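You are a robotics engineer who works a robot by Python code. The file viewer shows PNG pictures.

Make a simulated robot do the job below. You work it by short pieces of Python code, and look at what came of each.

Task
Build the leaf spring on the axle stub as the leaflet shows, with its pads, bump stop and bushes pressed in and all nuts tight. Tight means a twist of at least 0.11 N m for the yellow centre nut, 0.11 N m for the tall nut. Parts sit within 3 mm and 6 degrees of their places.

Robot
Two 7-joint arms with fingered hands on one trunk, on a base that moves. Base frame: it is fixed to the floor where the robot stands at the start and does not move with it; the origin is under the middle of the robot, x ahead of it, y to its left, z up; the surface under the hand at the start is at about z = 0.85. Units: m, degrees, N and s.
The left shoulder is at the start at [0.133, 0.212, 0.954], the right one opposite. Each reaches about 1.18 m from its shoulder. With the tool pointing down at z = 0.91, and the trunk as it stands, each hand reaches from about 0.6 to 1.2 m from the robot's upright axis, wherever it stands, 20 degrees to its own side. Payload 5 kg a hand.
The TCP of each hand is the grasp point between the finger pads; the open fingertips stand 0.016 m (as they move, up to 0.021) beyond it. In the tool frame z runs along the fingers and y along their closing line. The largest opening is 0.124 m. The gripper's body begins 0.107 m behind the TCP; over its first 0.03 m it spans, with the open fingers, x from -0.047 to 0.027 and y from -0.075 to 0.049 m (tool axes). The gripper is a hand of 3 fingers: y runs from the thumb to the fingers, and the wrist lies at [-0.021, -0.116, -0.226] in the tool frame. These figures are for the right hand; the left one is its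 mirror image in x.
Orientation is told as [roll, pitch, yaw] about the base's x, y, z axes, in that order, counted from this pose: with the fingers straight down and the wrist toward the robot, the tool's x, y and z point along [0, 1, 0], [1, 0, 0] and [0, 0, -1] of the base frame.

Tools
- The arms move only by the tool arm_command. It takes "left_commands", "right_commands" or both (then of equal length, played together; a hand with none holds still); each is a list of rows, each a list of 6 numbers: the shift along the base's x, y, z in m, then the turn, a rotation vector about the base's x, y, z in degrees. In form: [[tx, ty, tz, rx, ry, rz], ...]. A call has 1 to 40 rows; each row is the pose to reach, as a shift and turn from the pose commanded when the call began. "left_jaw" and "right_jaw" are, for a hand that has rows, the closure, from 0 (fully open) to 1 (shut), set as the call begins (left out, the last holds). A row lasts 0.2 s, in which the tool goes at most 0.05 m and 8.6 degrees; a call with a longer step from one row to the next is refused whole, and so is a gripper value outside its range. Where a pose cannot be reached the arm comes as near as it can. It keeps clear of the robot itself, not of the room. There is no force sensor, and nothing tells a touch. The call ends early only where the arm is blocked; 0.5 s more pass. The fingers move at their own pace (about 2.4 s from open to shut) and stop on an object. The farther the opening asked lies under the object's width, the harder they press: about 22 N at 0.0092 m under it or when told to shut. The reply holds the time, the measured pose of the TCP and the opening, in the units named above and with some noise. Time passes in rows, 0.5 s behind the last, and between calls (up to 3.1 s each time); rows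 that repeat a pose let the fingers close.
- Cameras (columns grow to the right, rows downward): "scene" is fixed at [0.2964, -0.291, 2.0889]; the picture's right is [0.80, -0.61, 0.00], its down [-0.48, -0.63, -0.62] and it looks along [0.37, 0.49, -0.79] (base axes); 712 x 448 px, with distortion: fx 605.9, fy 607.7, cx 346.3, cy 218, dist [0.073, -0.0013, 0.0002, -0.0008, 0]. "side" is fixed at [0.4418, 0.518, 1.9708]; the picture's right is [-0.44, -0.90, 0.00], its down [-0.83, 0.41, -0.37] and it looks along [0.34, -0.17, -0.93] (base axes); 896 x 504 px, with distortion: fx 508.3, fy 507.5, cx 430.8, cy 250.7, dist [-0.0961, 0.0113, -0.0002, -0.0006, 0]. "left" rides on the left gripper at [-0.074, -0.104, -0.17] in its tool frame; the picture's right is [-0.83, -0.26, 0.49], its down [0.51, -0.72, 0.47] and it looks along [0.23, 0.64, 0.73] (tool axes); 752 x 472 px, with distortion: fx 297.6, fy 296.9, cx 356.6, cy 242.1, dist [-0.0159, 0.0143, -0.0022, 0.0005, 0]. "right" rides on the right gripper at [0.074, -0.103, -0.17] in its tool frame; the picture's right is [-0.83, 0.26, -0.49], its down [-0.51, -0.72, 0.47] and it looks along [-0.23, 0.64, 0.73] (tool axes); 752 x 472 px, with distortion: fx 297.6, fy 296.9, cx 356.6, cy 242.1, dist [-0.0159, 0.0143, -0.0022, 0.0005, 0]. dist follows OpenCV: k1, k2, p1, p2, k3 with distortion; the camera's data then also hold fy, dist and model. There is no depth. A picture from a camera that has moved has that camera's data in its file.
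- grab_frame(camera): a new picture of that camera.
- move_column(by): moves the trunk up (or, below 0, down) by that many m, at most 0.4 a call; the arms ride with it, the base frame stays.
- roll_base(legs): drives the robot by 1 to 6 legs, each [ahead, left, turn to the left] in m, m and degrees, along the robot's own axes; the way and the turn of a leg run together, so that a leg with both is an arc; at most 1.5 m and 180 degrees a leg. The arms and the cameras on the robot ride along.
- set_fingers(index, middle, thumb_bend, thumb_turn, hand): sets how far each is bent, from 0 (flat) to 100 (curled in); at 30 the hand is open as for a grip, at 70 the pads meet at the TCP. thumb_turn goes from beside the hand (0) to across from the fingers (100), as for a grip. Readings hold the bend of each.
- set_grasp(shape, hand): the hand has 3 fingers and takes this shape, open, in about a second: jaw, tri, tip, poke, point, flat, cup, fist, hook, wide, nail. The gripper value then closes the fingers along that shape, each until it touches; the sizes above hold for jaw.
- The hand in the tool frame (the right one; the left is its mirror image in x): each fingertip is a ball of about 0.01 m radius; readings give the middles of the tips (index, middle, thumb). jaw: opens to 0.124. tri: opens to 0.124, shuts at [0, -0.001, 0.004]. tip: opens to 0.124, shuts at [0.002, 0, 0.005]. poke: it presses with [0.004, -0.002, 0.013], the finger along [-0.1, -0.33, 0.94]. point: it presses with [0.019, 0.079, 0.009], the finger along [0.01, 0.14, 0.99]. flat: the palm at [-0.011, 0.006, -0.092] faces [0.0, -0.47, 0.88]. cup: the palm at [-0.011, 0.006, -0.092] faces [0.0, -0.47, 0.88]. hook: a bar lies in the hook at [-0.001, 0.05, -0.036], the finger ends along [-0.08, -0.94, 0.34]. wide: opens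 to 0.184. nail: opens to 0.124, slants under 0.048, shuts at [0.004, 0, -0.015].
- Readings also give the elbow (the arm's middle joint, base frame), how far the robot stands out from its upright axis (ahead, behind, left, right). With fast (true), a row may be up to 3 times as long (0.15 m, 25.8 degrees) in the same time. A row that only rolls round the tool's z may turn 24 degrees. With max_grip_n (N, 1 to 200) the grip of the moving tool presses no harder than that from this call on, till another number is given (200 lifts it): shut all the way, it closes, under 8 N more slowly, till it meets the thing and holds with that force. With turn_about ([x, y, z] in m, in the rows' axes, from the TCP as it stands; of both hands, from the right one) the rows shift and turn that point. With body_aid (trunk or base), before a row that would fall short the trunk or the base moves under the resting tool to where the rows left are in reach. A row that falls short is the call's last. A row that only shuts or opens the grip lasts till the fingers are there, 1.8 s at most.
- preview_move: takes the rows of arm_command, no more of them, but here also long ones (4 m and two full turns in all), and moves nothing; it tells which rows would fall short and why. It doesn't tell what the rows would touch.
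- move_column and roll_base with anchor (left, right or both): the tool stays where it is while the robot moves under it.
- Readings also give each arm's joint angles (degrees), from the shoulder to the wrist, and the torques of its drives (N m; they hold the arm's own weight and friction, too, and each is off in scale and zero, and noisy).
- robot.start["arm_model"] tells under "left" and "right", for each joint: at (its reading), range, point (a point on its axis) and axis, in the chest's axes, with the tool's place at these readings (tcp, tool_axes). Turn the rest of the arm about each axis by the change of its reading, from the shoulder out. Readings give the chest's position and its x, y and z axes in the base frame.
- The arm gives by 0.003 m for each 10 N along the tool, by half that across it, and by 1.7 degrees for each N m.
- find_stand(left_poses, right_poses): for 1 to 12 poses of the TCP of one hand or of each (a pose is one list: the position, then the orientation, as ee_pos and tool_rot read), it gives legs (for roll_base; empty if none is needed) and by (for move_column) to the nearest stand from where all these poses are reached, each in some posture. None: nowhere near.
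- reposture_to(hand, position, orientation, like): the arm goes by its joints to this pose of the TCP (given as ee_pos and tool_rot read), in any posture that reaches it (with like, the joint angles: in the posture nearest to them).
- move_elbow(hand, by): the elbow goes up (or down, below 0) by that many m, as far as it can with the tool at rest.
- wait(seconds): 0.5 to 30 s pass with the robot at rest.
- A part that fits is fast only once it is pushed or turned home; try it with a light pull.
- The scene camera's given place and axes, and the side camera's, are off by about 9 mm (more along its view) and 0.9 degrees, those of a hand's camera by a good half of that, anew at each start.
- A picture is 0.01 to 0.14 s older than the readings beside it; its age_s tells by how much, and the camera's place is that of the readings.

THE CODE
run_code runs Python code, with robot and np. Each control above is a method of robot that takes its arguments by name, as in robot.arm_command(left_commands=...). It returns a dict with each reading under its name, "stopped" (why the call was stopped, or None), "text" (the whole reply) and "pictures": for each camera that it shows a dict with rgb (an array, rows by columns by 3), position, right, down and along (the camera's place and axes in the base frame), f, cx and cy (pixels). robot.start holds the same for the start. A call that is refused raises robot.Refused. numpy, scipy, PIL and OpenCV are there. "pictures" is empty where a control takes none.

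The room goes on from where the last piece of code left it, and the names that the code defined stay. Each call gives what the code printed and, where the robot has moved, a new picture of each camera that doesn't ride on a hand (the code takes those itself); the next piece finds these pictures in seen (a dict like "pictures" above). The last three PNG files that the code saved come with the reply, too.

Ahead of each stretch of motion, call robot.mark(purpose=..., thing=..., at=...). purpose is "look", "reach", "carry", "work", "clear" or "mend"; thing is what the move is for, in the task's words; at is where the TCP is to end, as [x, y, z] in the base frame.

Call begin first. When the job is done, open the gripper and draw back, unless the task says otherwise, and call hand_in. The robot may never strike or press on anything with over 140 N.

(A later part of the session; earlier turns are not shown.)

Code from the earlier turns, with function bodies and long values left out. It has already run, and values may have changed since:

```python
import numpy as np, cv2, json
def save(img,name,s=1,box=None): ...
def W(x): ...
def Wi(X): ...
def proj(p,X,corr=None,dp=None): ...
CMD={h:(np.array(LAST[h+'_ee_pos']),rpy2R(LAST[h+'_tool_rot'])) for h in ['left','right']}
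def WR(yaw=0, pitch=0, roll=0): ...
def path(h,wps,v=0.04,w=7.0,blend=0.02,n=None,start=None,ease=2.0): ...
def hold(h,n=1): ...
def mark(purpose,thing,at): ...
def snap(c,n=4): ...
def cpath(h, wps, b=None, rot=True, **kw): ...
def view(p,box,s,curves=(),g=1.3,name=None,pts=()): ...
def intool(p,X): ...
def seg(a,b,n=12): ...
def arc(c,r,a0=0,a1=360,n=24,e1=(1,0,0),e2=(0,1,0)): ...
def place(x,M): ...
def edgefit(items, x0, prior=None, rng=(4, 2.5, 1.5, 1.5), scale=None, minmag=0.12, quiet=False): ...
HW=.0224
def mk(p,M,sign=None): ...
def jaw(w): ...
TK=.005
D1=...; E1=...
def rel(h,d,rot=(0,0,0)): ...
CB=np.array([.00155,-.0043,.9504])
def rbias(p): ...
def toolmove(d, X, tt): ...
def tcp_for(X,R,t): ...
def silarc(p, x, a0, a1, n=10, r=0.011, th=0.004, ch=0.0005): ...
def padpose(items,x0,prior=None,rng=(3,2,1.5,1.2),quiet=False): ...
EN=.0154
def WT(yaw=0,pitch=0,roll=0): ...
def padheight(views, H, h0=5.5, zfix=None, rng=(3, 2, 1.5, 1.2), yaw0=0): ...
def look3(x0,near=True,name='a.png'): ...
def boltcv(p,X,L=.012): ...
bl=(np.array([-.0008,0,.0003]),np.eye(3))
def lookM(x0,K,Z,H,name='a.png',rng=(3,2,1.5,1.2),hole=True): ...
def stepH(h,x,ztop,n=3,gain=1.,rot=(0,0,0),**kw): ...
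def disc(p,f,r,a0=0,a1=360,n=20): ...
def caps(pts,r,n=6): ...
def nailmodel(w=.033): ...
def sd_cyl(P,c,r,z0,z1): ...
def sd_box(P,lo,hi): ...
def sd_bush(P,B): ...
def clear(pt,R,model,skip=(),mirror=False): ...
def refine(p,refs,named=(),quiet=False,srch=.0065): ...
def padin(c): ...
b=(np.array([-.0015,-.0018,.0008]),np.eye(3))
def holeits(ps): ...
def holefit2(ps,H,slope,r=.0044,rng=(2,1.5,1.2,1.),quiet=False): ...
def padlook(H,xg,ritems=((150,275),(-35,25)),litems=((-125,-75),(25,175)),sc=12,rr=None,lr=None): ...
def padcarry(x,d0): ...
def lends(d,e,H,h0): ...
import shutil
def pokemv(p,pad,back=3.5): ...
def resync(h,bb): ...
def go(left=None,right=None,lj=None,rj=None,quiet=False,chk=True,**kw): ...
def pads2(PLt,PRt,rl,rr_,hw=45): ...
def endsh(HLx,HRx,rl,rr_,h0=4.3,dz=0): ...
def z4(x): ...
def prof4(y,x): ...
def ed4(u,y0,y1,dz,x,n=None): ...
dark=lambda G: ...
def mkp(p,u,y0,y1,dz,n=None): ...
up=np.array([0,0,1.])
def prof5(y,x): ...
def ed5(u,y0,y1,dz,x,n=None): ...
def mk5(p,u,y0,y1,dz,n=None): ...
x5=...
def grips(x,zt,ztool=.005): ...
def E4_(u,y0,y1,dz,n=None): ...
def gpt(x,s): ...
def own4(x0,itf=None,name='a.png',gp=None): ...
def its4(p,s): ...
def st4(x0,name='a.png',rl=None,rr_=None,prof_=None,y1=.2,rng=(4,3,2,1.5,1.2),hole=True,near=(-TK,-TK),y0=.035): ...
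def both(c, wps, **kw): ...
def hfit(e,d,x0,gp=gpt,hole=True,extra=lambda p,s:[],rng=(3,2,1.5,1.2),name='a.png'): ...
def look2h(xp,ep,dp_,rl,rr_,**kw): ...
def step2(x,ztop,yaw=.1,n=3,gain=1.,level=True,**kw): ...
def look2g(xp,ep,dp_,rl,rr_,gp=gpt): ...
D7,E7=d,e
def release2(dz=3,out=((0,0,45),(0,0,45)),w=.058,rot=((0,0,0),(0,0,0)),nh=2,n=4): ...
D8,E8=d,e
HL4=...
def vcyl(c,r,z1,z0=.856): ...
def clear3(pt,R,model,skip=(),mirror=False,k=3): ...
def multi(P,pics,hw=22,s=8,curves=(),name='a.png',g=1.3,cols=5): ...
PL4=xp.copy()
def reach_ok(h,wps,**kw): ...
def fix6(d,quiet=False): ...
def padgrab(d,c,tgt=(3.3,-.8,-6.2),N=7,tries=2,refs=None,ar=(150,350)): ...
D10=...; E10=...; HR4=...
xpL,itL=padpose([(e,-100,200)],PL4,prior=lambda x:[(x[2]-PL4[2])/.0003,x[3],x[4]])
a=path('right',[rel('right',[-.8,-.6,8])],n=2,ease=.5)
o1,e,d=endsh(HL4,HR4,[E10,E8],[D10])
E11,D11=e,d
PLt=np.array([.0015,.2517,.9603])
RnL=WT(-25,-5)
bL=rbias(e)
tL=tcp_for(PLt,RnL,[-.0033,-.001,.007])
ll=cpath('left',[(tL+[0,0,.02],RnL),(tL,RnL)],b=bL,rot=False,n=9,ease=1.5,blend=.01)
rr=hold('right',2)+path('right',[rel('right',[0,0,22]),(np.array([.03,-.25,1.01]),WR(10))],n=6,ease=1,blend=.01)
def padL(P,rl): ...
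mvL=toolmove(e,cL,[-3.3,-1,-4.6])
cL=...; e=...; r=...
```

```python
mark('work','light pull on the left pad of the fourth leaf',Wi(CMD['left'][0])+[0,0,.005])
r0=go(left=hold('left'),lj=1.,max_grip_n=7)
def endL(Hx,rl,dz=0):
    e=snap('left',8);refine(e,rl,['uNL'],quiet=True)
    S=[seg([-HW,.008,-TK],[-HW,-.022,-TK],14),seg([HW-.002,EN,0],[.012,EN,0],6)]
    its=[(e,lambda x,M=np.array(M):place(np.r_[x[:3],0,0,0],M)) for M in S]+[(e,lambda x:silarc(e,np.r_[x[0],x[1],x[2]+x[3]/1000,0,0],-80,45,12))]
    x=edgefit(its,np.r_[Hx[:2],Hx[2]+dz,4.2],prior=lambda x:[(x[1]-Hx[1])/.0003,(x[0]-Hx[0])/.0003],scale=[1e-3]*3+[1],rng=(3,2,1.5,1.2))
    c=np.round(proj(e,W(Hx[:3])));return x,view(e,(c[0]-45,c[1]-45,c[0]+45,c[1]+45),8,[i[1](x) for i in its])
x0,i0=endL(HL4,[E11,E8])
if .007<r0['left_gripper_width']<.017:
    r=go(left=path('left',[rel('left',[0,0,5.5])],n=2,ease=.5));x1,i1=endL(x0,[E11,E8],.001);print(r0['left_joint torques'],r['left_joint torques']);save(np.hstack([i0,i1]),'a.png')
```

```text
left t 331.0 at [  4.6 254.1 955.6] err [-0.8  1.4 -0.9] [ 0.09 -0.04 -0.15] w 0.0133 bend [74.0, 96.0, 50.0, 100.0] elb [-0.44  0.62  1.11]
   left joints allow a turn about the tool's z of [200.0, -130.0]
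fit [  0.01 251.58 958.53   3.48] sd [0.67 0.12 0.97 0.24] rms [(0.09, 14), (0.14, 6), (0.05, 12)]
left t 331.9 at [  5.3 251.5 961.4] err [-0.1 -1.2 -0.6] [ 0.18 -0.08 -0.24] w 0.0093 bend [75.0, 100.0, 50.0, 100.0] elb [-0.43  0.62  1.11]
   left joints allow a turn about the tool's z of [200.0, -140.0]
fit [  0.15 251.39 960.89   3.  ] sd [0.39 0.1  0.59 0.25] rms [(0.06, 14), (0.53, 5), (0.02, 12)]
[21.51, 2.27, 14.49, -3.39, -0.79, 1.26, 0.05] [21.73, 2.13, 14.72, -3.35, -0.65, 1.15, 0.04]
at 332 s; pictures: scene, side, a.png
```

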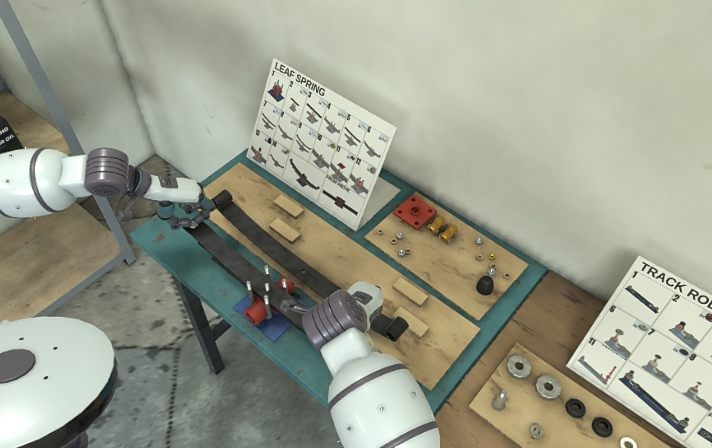

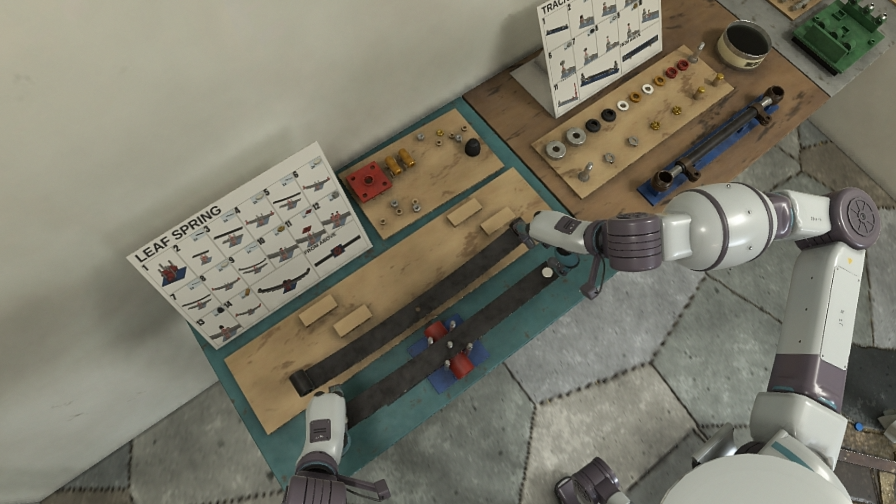

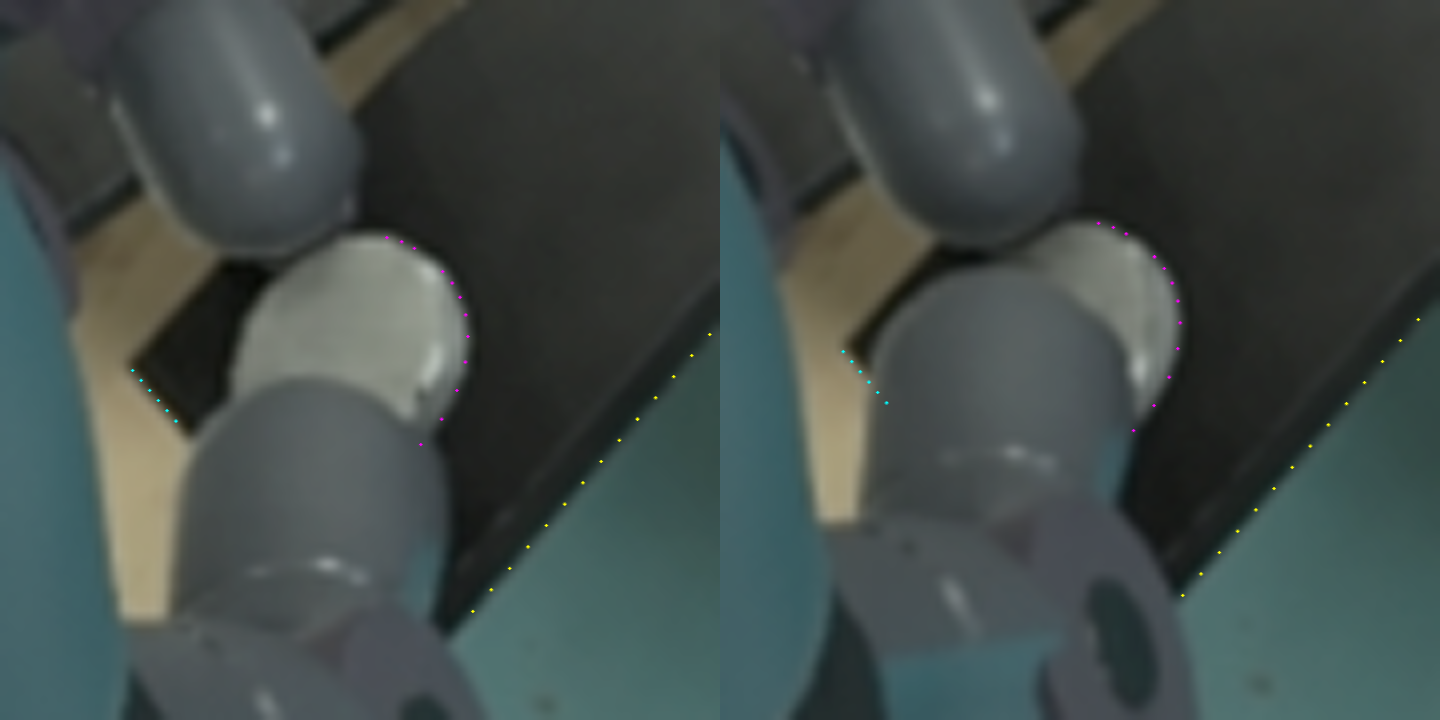

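```python
mark('clear','pads in the fourth leaf',[.03,.245,1.01])
r=go(left=path('left',[rel('left',[0,0,22]),(np.array([.03,.245,1.01]),WR(-12))],n=5,ease=1,blend=.01),lj=jaw(.04),max_grip_n=200,quiet=True)
d=snap('right',8);e=snap('left',8);refine(d,[D8,D10],['uNL']);refine(e,[E8,E11],['uNL']);D12,E12=d,e
its=[mk5(d,HW,-.19,-.02,0),mk5(e,HW,.02,.19,0),mk5(d,-HW,-.22,-.07,-TK),mk5(e,-HW,.07,.22,-TK),(d,lambda x:place(x,arc([0,0,0],.0056))),(e,lambda x:place(x,arc([0,0,0],.0056)))]
x5=edgefit(its,x5,rng=(3,2,1.5,1.2),prior=lambda x:[x[4]/.01,x[3]/.05,(x[2]-.8753)/.0002,(x[7]-.04)/.003])
save(np.hstack([view(p,(320,40,752,400) if s>0 else (0,40,432,400),2.2,[i[1](x5) for i in its if i[0] is p],g=1.7) for p,s in((e,1),(d,-1))]),'a.png');print(prof5(np.array([.2,.22,.229,.245]),x5))
VL=[(e,[seg([-HW,EN-.002,-TK],[-HW,-.022,-TK],14),seg([-HW+.002,EN,0],[-.005,EN,0],8),seg([HW,-.004,0],[HW,-.024,0],8)],[(-80,100)])]
VR=[(d,[seg([-HW,-EN+.002,-TK],[-HW,.022,-TK],14),seg([HW,.004,0],[HW,.024,0],8),seg([-HW+.002,-EN,0],[-.008,-EN,0],6)],[(90,260)])]
xL,itL=padheight(VL,HL4,h0=4.3,zfix=.956);xR,itR=padheight(VR,HR4,h0=4.3,zfix=.956)
save(np.hstack([view(p,(c[0]-45,c[1]-45,c[0]+45,c[1]+45),8,[i[1](xx) for i in it]) for p,xx,it in((e,xL,itL),(d,xR,itR)) for c in [np.round(proj(p,W(xx[:3])))]]),'b.png')
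```

```text
right refined n 61 / 63 dp [ 0.5 -0.9  0.9] [-0.04  0.01  0.2 ] med res 0.12
left refined n 57 / 61 dp [-0.2 -1.1 -1. ] [ 0.19 -0.05 -0.09] med res 0.15
fit [116.29  -4.31 874.67  -0.    -0.     0.15  39.67  40.71] sd [0.13 0.1  0.16 0.05 0.01 0.04 0.54 2.17] rms [(0.1, 34), (0.1, 34), (0.09, 26), (0.09, 28), (0.16, 24), (0.09, 23)]
[0.0176 0.0223 0.0246 0.0289]
fit [  3.32 251.81 956.79  -0.54   3.17] sd [0.2  0.21 0.55 0.36 0.37] rms [(0.11, 14), (0.2, 8), (0.34, 8), (0.22, 18)]
fit [  -0.34 -258.81  956.67   -0.32    4.12] sd [0.16 0.21 0.46 0.33 0.44] rms [(0.14, 14), (0.06, 8), (0.62, 6), (0.24, 17)]
at 334 s; pictures: scene, side, a.png, b.png
```

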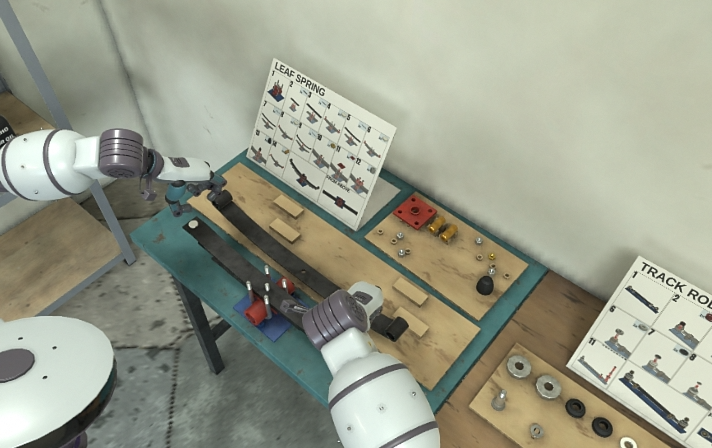

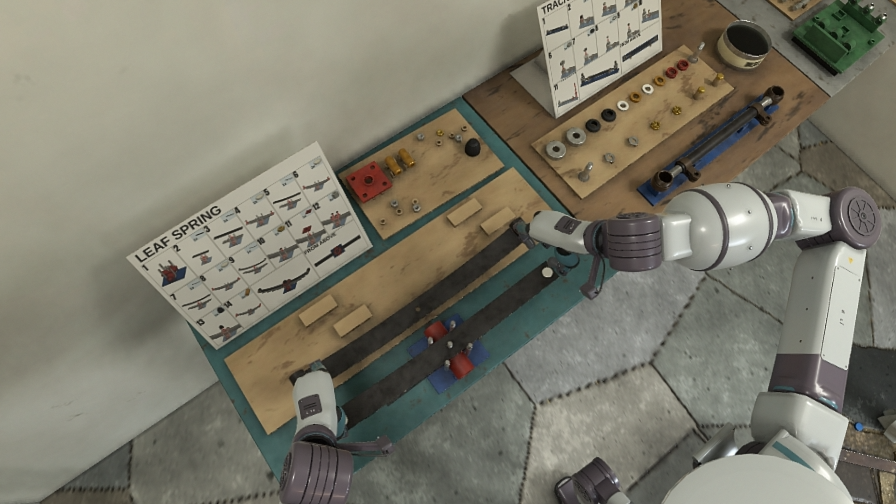

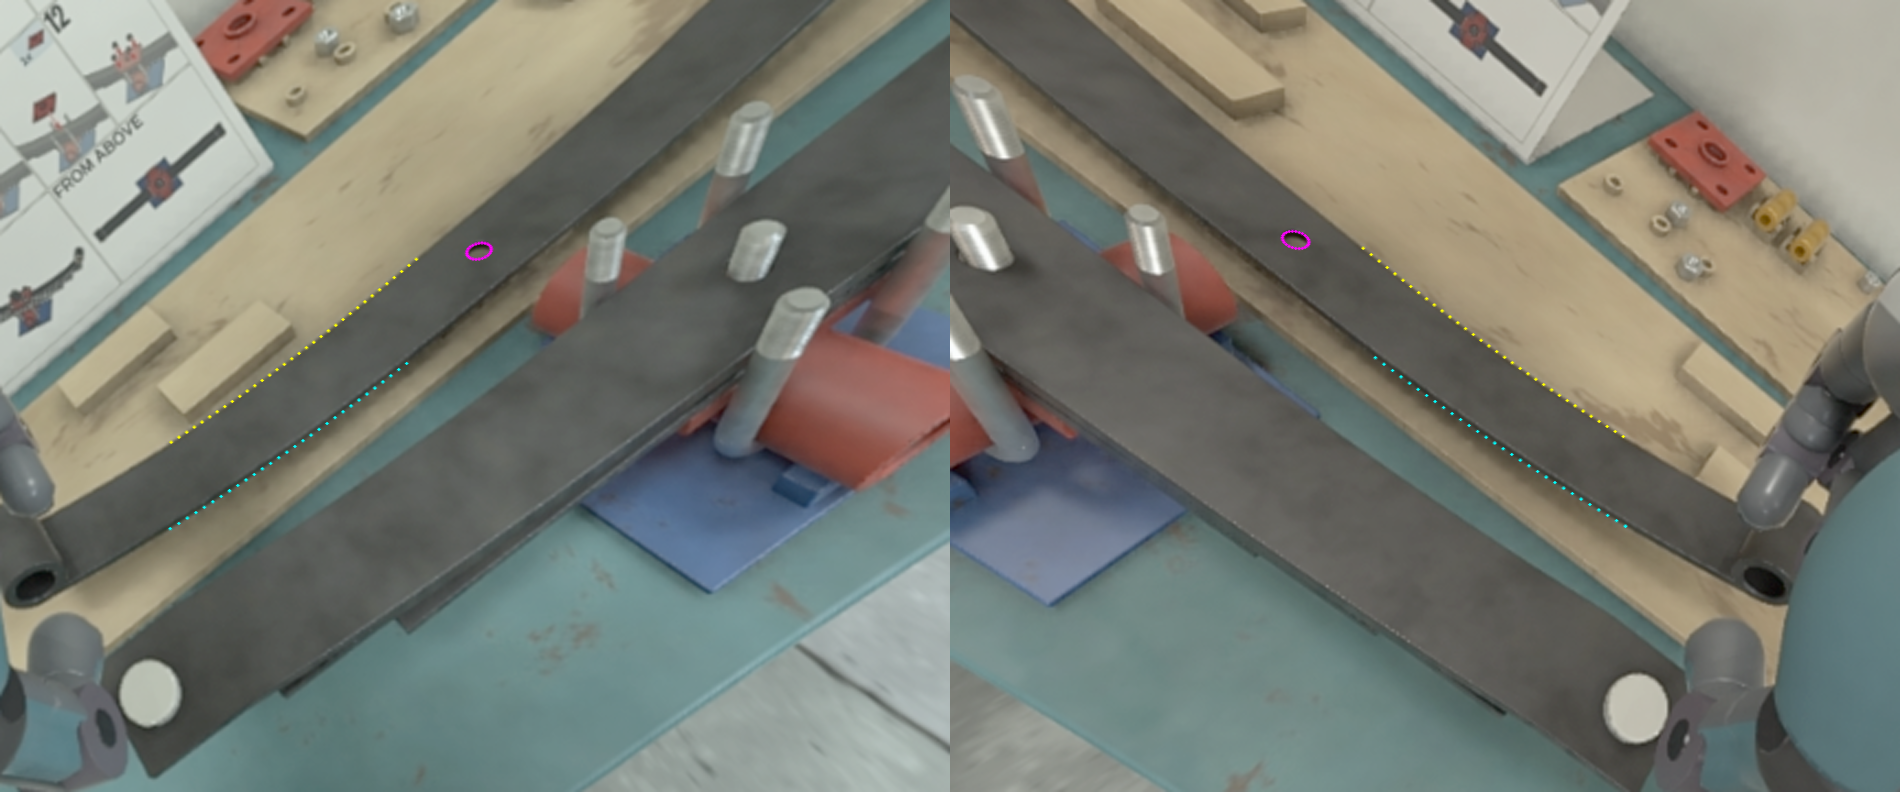

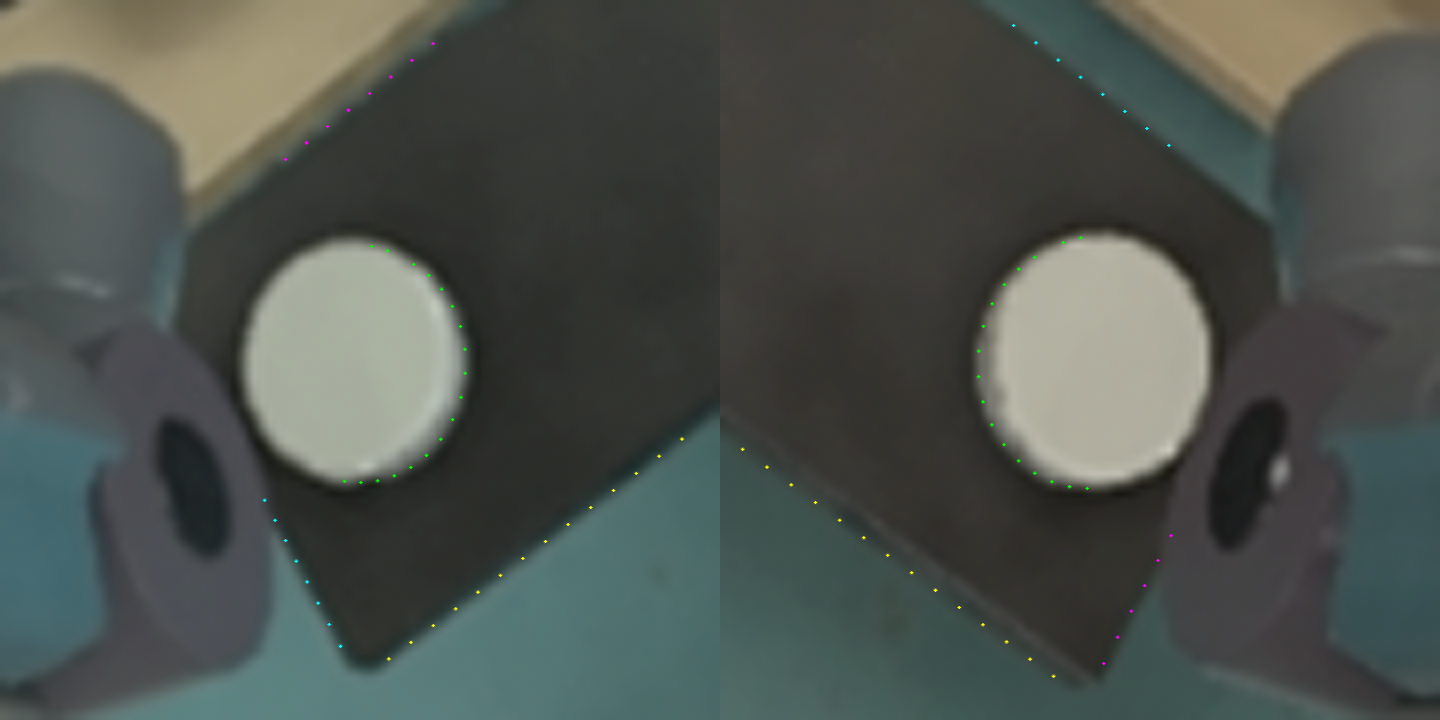

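```python
X5=x5.copy();P5=X5[6:8];GL5=GR5=.226;Z5g=float(prof5(GL5,X5))
def E5_(u,y0,y1,dz,n=None): return ed5(u,y0,y1,dz,np.r_[np.zeros(6),P5],n)
def gp5(x,s): return Wi(place(x,[0,s*GL5,Z5g]))
RL=WR(X5[5]-2);RR=WR(X5[5]+5)
gL=tcp_for(gp5(X5,1),RL,[0,0,.0042]);gR=tcp_for(gp5(X5,-1),RR,[0,0,.0042])
mark('reach','main leaf, with both hands',gR)
LAST=robot.set_grasp(shape='jaw',hand='left');LAST=robot.set_grasp(shape='jaw',hand='right')
ll=cpath('left',[(gL+[-.012,-.002,.105],RL),(gL+up*.06,RL),(gL+up*.026,RL)],b=bl,n=10,ease=2,blend=.03)
rr=cpath('right',[(gR+[-.012,.002,.105],RR),(gR+up*.06,RR),(gR+up*.026,RR)],b=b,n=10,ease=2,blend=.03)
r=go(left=ll,right=rr,lj=jaw(.058),rj=jaw(.058),max_grip_n=200)
def st5(x0,rl=None,rr_=None,fix=True,name='a.png',y1=.2,rng=(4,3,2,1.5,1.2)):
    d=snap('right',6);e=snap('left',6);refine(e,rl,['uFL'],quiet=True);refine(d,rr_,['uFL'],quiet=True);print('nl',e.get('nl'),d.get('nl'))
    it=[]
    for p,s in((e,1),(d,-1)): it+=[mk(p,E5_(HW,s*.02,s*y1,0)),mk(p,E5_(-HW,s*.07,s*y1,-TK)),mk(p,arc([0,0,0],.0056))]
    x=edgefit(it,x0[:6],rng=rng,prior=(lambda x:[x[4]/.1]) if fix else None)
    print([np.round(intool(p,W(gp5(x,s)))*1000,1) for p,s in((e,1),(d,-1))])
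    save(np.hstack([view(p,(320,60,752,440) if s>0 else (0,60,432,440),2.2,[i[1](x) for i in it if i[0] is p],g=1.7) for p,s in((e,1),(d,-1))]),name)
    return x,e,d
x,e,d=st5(X5,[E12,E8,E1],[D12,D8,D1])
```

```text
left t 338.2 at [117.5 223.3 927.9] err [ 1.1  1.6 -0.4] [-0.09  0.2  -0.21] w 0.055 bend [55.0, 53.0, 50.0, 100.0] elb [-0.3   0.57  1.09]
right t 338.2 at [ 118.  -231.1  927.7] err [-0.5 -2.6 -0.2] [ 0.11 -0.09  0.19] w 0.0583 bend [52.0, 51.0, 50.0, 100.0] elb [-0.22 -0.64  1.13]
   left joints allow a turn about the tool's z of [210.0, -140.0]
   right joints allow a turn about the tool's z of [120.0, -220.0]
nl 19 29
fit [115.99  -4.51 875.49  -0.18  -0.05   0.  ] sd [0.06 0.08 0.11 0.13 0.12 0.06] rms [(0.1, 36), (0.09, 26), (0.19, 21), (0.08, 36), (0.15, 26), (0.21, 23)]
[array([ 0.1, -2.6, 29.8]), array([ 1.2, -1.7, 28.9])]
at 338 s; pictures: scene, side, a.png
```

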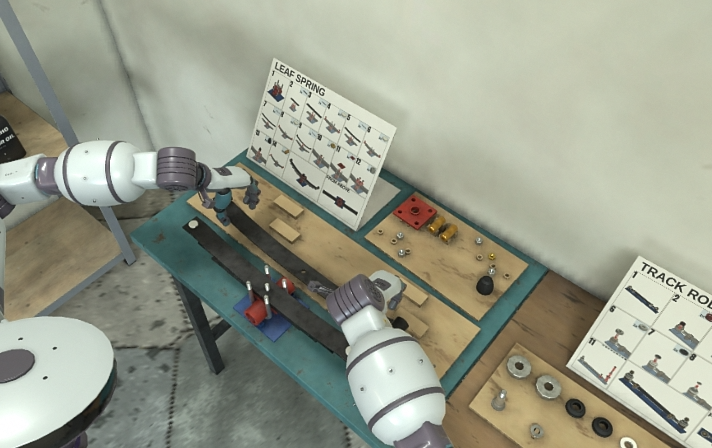

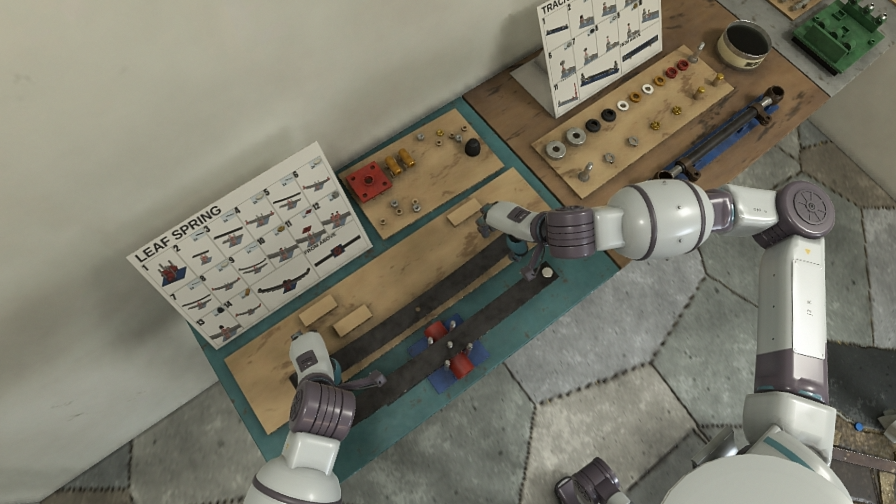

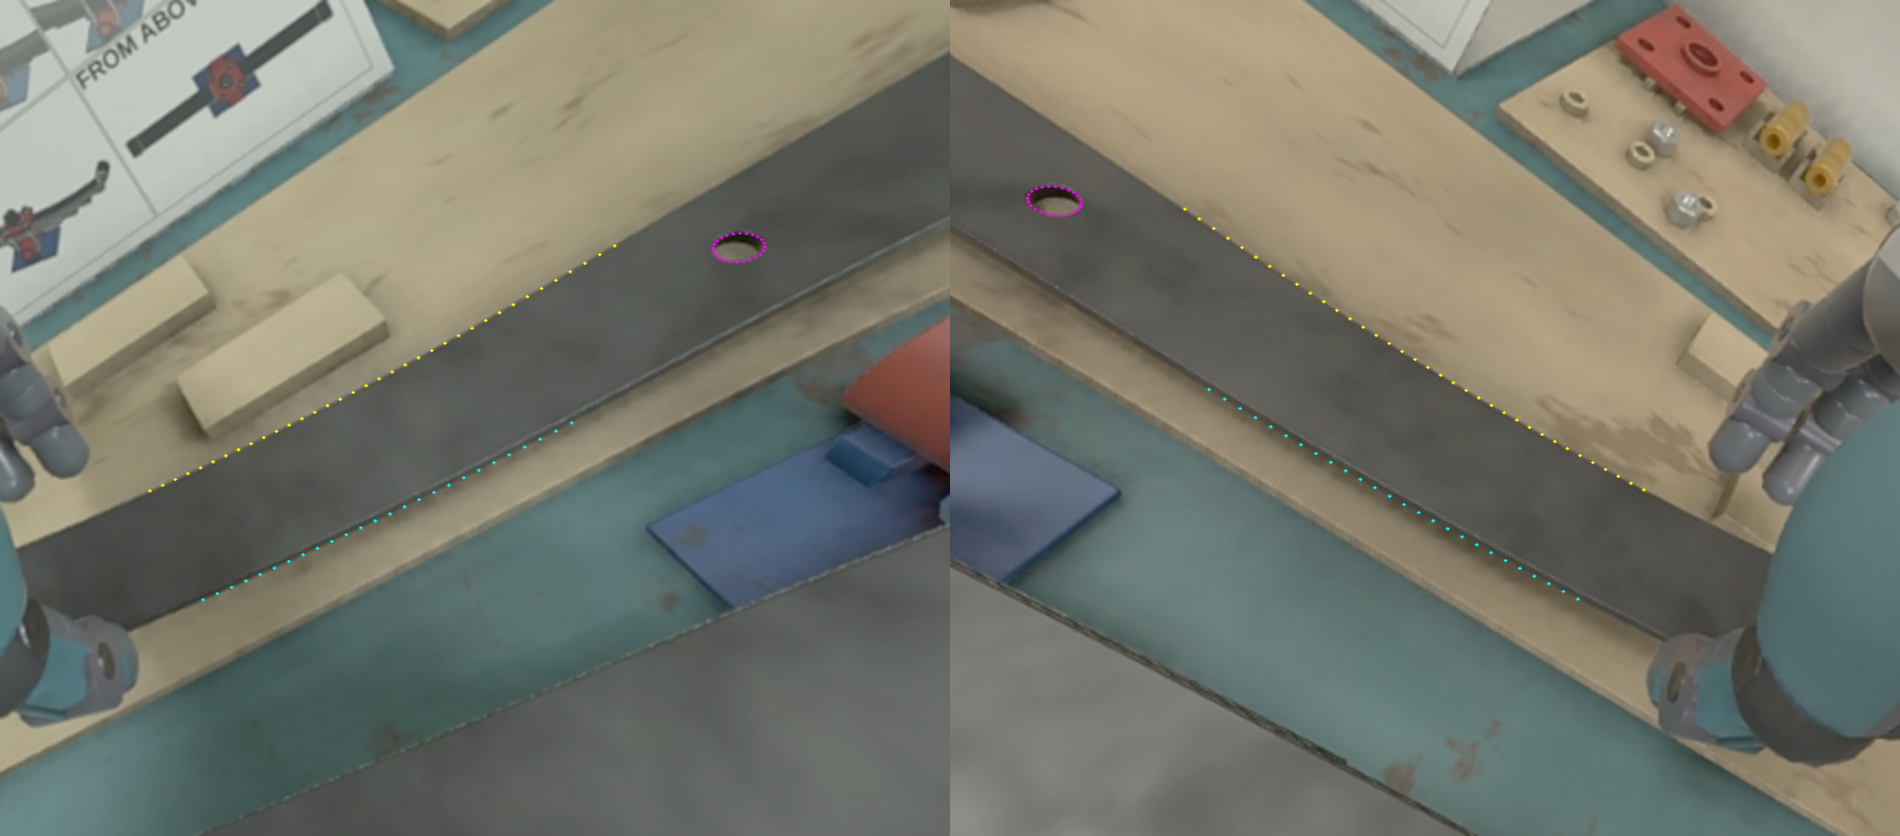

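```python
E13,D13=e,d;X5m=x.copy();print(r['left_fingertips'])
mvL=toolmove(e,gp5(x,1),[0,0,3.8]);mvR=toolmove(d,gp5(x,-1),[0,0,3.8]);print(mvL,mvR)
r=go(left=path('left',[rel('left',mvL)],n=4,ease=1),right=path('right',[rel('right',mvR)],n=4,ease=1))
x,e,d=st5(X5m,[E13],[D13]);print(r['left_fingertips'],r['right_fingertips'])
```

```text
[[-0.008, 0.0331, 0.0053], [0.0159, 0.0361, 0.0035], [-0.0002, -0.039, 0.0039]]
[ -2.642    0.1771 -25.976 ] [ -1.6951   1.0193 -25.1059]
left t 339.5 at [114.6 223.  902.8] err [0.8 1.1 0.4] [-0.09  0.2  -0.21] w 0.0586 bend [51.0, 51.0, 50.0, 100.0] elb [-0.3   0.57  1.09]
right t 339.5 at [ 115.  -229.2  902. ] err [-1.8 -1.7 -0.8] [0.1  0.01 0.19] w 0.0583 bend [52.0, 51.0, 50.0, 100.0] elb [-0.22 -0.64  1.13]
   left joints allow a turn about the tool's z of [210.0, -120.0]
   right joints allow a turn about the tool's z of [130.0, -220.0]
nl 12 21
fit [116.06  -4.43 875.18  -0.21  -0.03  -0.01] sd [0.06 0.07 0.09 0.12 0.09 0.06] rms [(0.18, 36), (0.08, 26), (0.27, 23), (0.09, 36), (0.2, 26), (0.22, 21)]
[array([-0.3, -0.1,  3.8]), array([0.1, 1.2, 2.6])]
[[-0.0077, 0.0392, 0.0045], [0.0151, 0.0385, 0.0055], [0.0001, -0.0395, 0.0029]] [[0.0085, 0.0377, 0.0041], [-0.0162, 0.0391, 0.0052], [0.0, -0.0407, 0.0027]]
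at 339 s; pictures: scene, side, a.png
```

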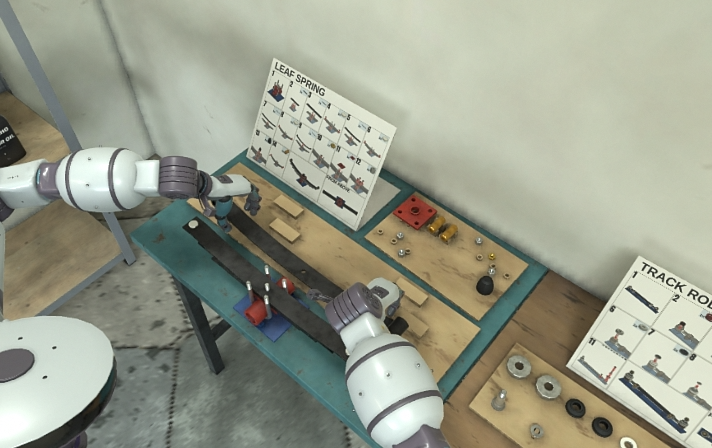

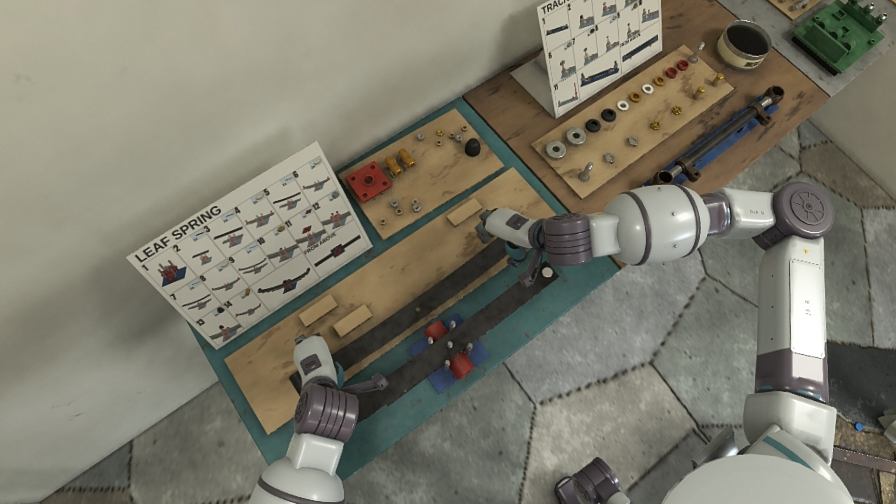

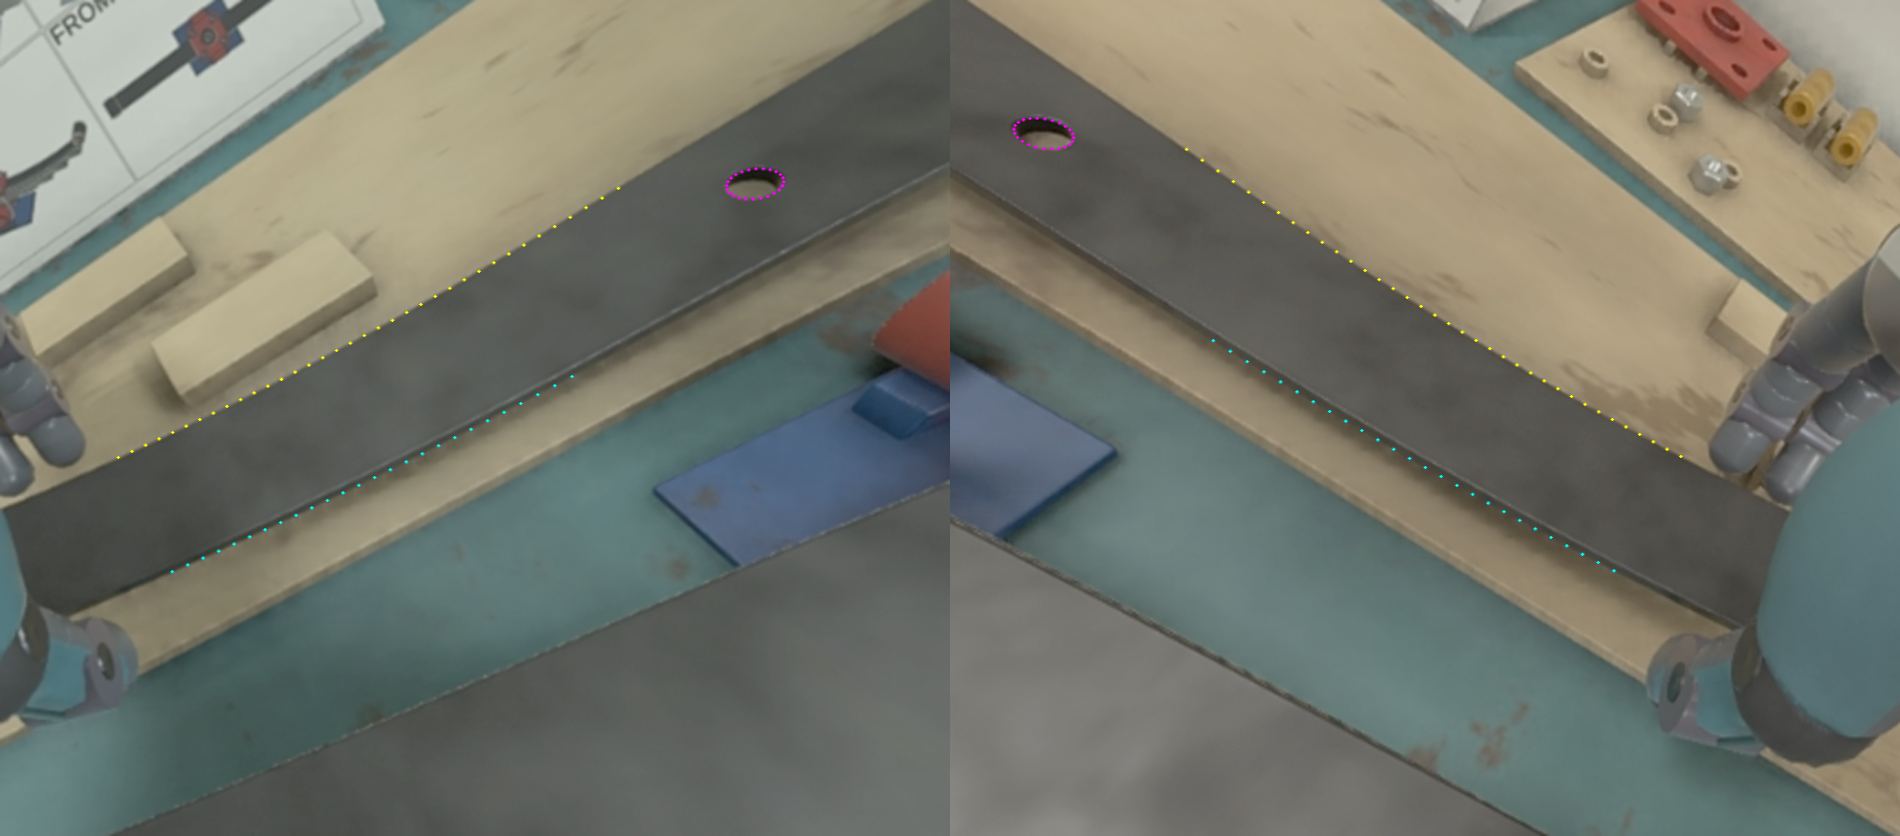

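```python
r=go(left=hold('left'),right=hold('right'),lj=1.,rj=1.,max_grip_n=200)
if .03<r['left_gripper_width']<.047 and .03<r['right_gripper_width']<.047:
    mark('carry','main leaf onto the centre bolt',[.003,-.23,.967])
    r=go(left=path('left',[rel('left',[0,0,22])],n=3,ease=1),right=path('right',[rel('right',[0,0,22])],n=3,ease=1))
    print(r['left_fingertips'],r['right_fingertips'])
    x,e,d=st5(X5m+[0,0,.018,0,0,0],[E13],[D13],fix=False)
```

```text
left t 340.8 at [114.7 223.1 902.5] err [0.9 1.2 0.1] [-0.09  0.2  -0.11] w 0.0415 bend [58.0, 58.0, 55.0, 100.0] elb [-0.3   0.57  1.09]
right t 340.8 at [ 115.3 -229.8  902.5] err [-1.4 -2.3 -0.3] [ 0.11 -0.09  0.19] w 0.0404 bend [57.0, 59.0, 56.0, 100.0] elb [-0.22 -0.64  1.13]
   left joints allow a turn about the tool's z of [210.0, -120.0]
   right joints allow a turn about the tool's z of [130.0, -220.0]
left t 341.9 at [113.9 222.8 926.2] err [0.1 0.9 1.8] [-0.19  0.21 -0.21] w 0.0376 bend [58.0, 59.0, 57.0, 100.0] elb [-0.3   0.57  1.09]
right t 341.9 at [ 116.7 -231.3  924.9] err [-0.  -3.8  0.1] [ 0.07  0.31 -0.01] w 0.0373 bend [58.0, 59.0, 57.0, 100.0] elb [-0.22 -0.64  1.13]
   left joints allow a turn about the tool's z of [210.0, -130.0]
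   right joints allow a turn about the tool's z of [120.0, -220.0]
[[-0.0079, 0.0284, 0.0053], [0.0169, 0.0271, 0.0041], [-0.0006, -0.0321, 0.003]] [[0.0077, 0.0291, 0.005], [-0.0151, 0.0269, 0.0052], [0.0015, -0.0307, 0.0034]]
nl 15 18
fit [115.43  -4.9  896.92   0.06   0.06   0.1 ] sd [0.06 0.07 0.09 0.12 0.15 0.06] rms [(0.22, 36), (0.1, 26), (0.26, 22), (0.07, 36), (0.08, 26), (0.4, 24)]
[array([-0.4, -0. ,  4.2]), array([0.7, 0.1, 4. ])]
at 342 s; pictures: scene, side, a.png
```

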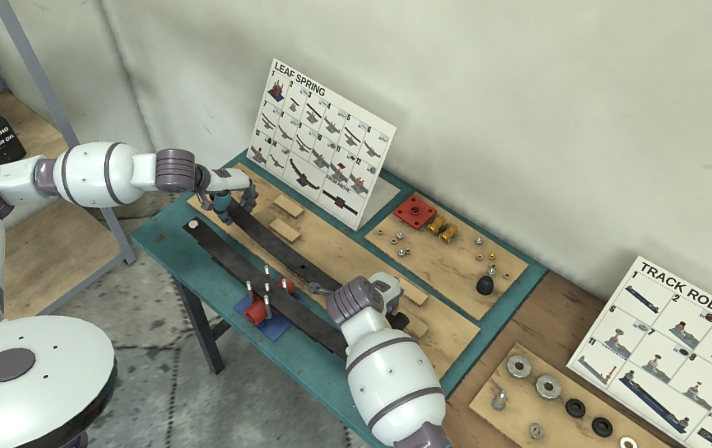

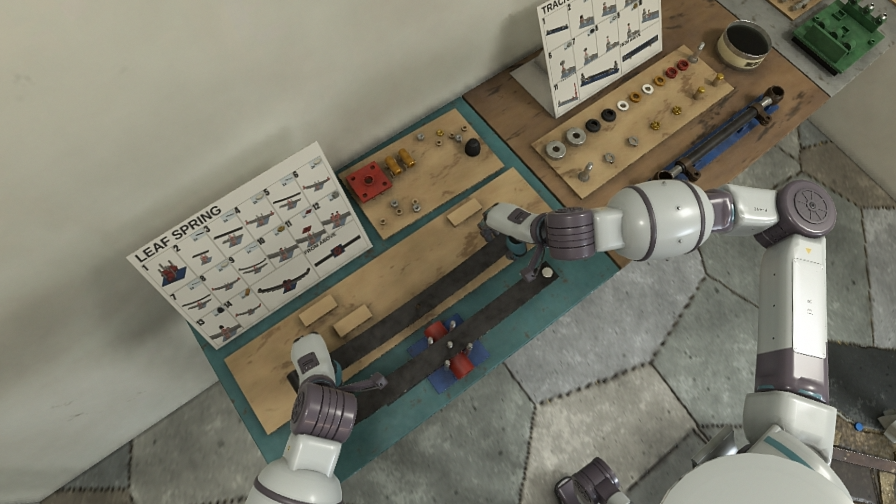

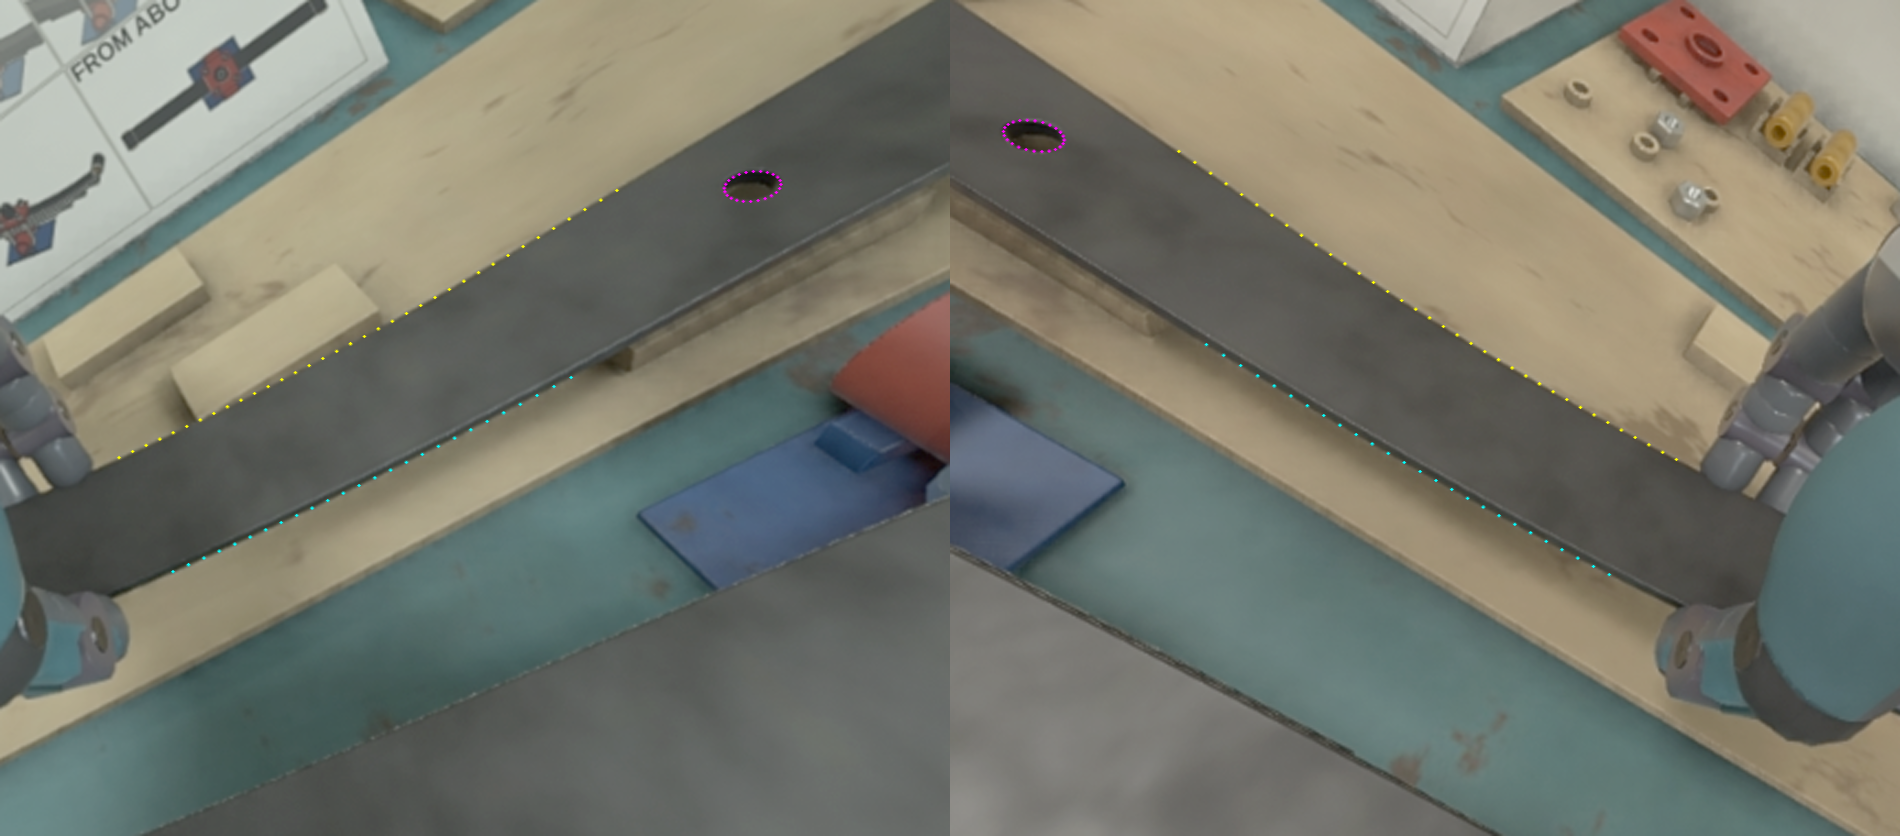

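```python
e0_,d0_,x0_=e,d,x.copy();TG={s:intool(p,W(gp5(x0_,s))) for p,s in((e0_,1),(d0_,-1))}
rz=[0,0,.15-x[5]]
mv=both(x[:3],[([.114,-.0046,.965],[0,0,0]),([.09,-.0044,.993],[0,0,0]),([.02,CB[1],.992],rz),([CB[0]+.0005,CB[1]+.0005,.975],rz)],v=.028,blend=.03,ease=2.5)
print(len(mv['left']));r=go(**mv)
x,e,d=look2h(x0_,e0_,d0_,[E7,E8,E1],[D7,D8,D1],gp=gp5)
```

```text
10
left t 344.3 at [   4.   222.7 1002.1] err [ 3.7 -0.3 -0.4] [-0.1   0.1  -0.16] w 0.0373 bend [58.0, 58.0, 57.0, 100.0] elb [-0.36  0.6   1.12]
right t 344.3 at [   0.6 -230.  1001.6] err [-2.9 -3.6 -1.2] [ 0.09  0.11 -0.06] w 0.0371 bend [58.0, 59.0, 57.0, 100.0] elb [-0.27 -0.67  1.16]
   left joints allow a turn about the tool's z of [220.0, -120.0]
   right joints allow a turn about the tool's z of [110.0, -230.0]
nl 81 72
fit [  1.83  -4.06 973.92   0.05   0.87  -0.52] sd [0.09 0.07 0.09 0.23 1.07 0.16] rms [(0.45, 22), (0.27, 23)]
hole-bolt [ 0.3  0.2 23.5] grips [array([0.5, 0.2, 0.5]), array([-0.3,  0.2,  0.4])]
at 344 s; pictures: scene, side, a.png
```

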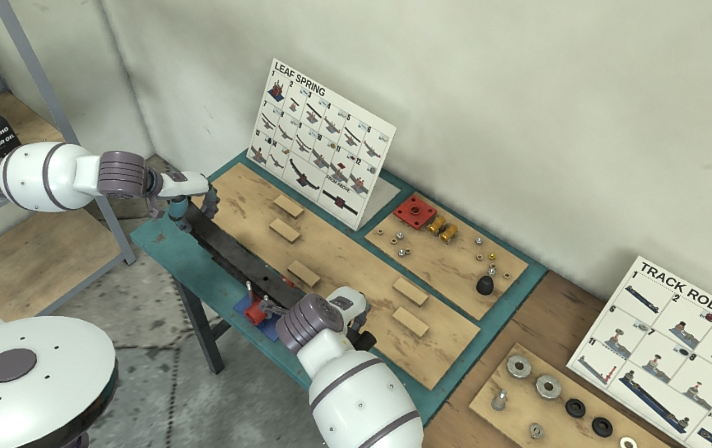

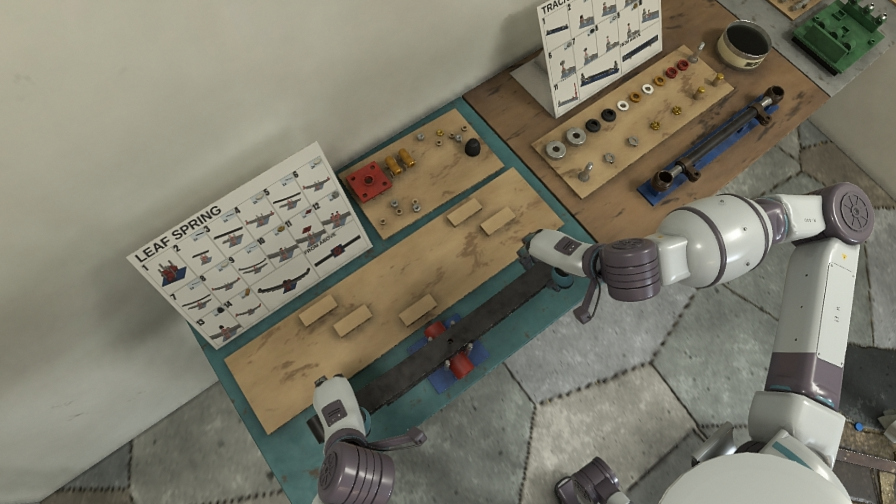

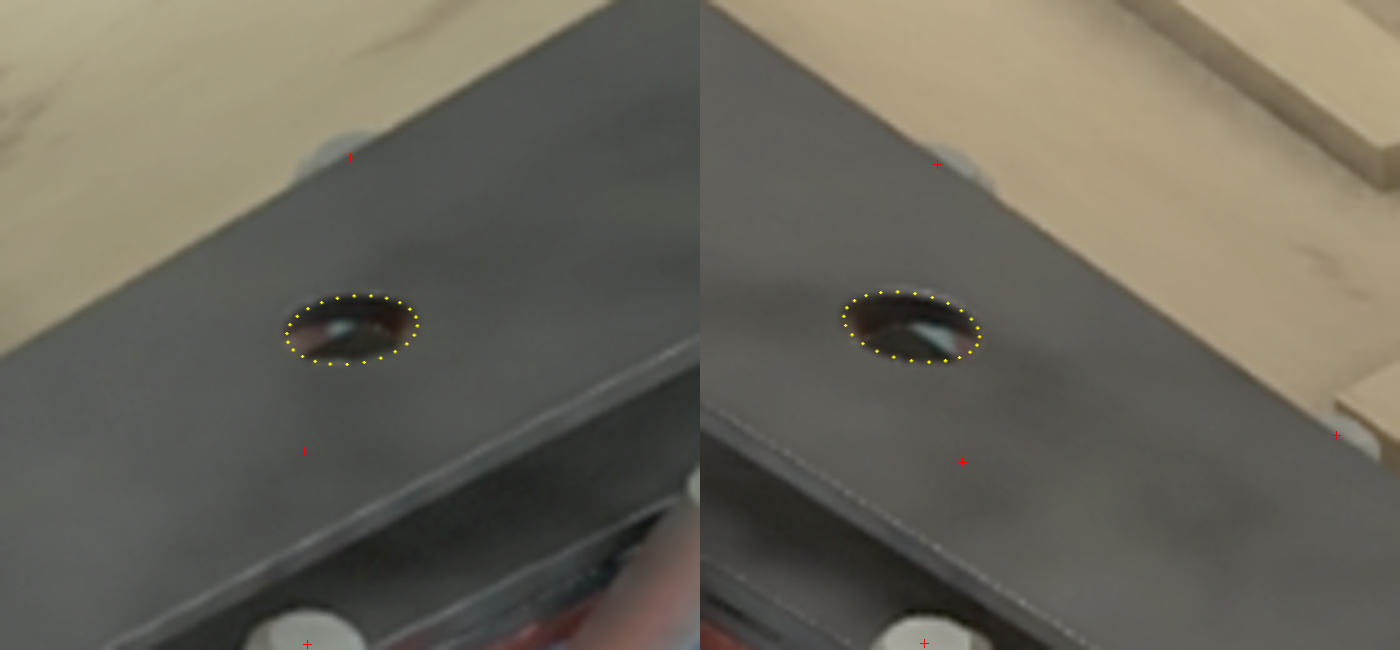

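```python
ex5=lambda p,s:[mk(p,E5_(HW,s*.07,s*.2,0))]
x=hfit(e,d,x,gp=gp5,extra=ex5)
dl=(CB[:2]-x[:2])*.5;rz=[0,0,.15-x[5]];c1=np.r_[x[:2]+dl,x[2]-.002];c2=np.r_[x[:2]+dl,.9575]
a1=both(x[:3],[(c1,rz)],n=1,ease=.5);a2=both(x[:3],[(c1,rz),(c2,rz)],n=3,ease=.5,blend=0)
a2={h:[(np.r_[p[:2]*0+a1[h][0][0][:2],p[2]],a1[h][0][1]) for p,R in a2[h]] for h in a2}
r=go(**{h:a1[h]+a2[h] for h in a1})
x,e,d=look2h(x,e,d,[E7,E8,E1],[D7,D8,D1],gp=gp5,extra=ex5)
```

```text
fit [  1.83  -4.04 973.9    0.01  -0.62  -0.5 ] sd [0.07 0.07 0.09 0.18 0.44 0.12] rms [(0.23, 21), (0.3, 23), (0.1, 26), (0.05, 26)]
hole-bolt [ 0.3  0.3 23.5] grips [array([ 0.5, -0.5,  0.7]), array([-0.2, -0.3,  0.3])]
left t 346.3 at [ -1.7 222.8 986.4] err [ 0.8 -0.   0.3] [-0.2   0.1  -0.11] w 0.0373 bend [58.0, 58.0, 57.0, 100.0] elb [-0.37  0.6   1.12]
right t 346.3 at [   5.2 -228.7  986.4] err [-0.7 -2.2 -0. ] [ 0.07  0.31 -0.21] w 0.0371 bend [58.0, 59.0, 57.0, 100.0] elb [-0.27 -0.67  1.16]
   left joints allow a turn about the tool's z of [220.0, -110.0]
   right joints allow a turn about the tool's z of [110.0, -230.0]
nl 87 68
fit [  0.67  -3.56 958.42  -0.11  -0.43   0.71] sd [0.08 0.08 0.09 0.16 0.43 0.11] rms [(0.31, 23), (0.52, 21), (0.14, 26), (0.05, 26)]
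hole-bolt [-0.9  0.7  8. ] grips [array([ 0.1, -0.3,  0.7]), array([-0.3, -0.3,  0.1])]
at 346 s; pictures: scene, side, a.png
```

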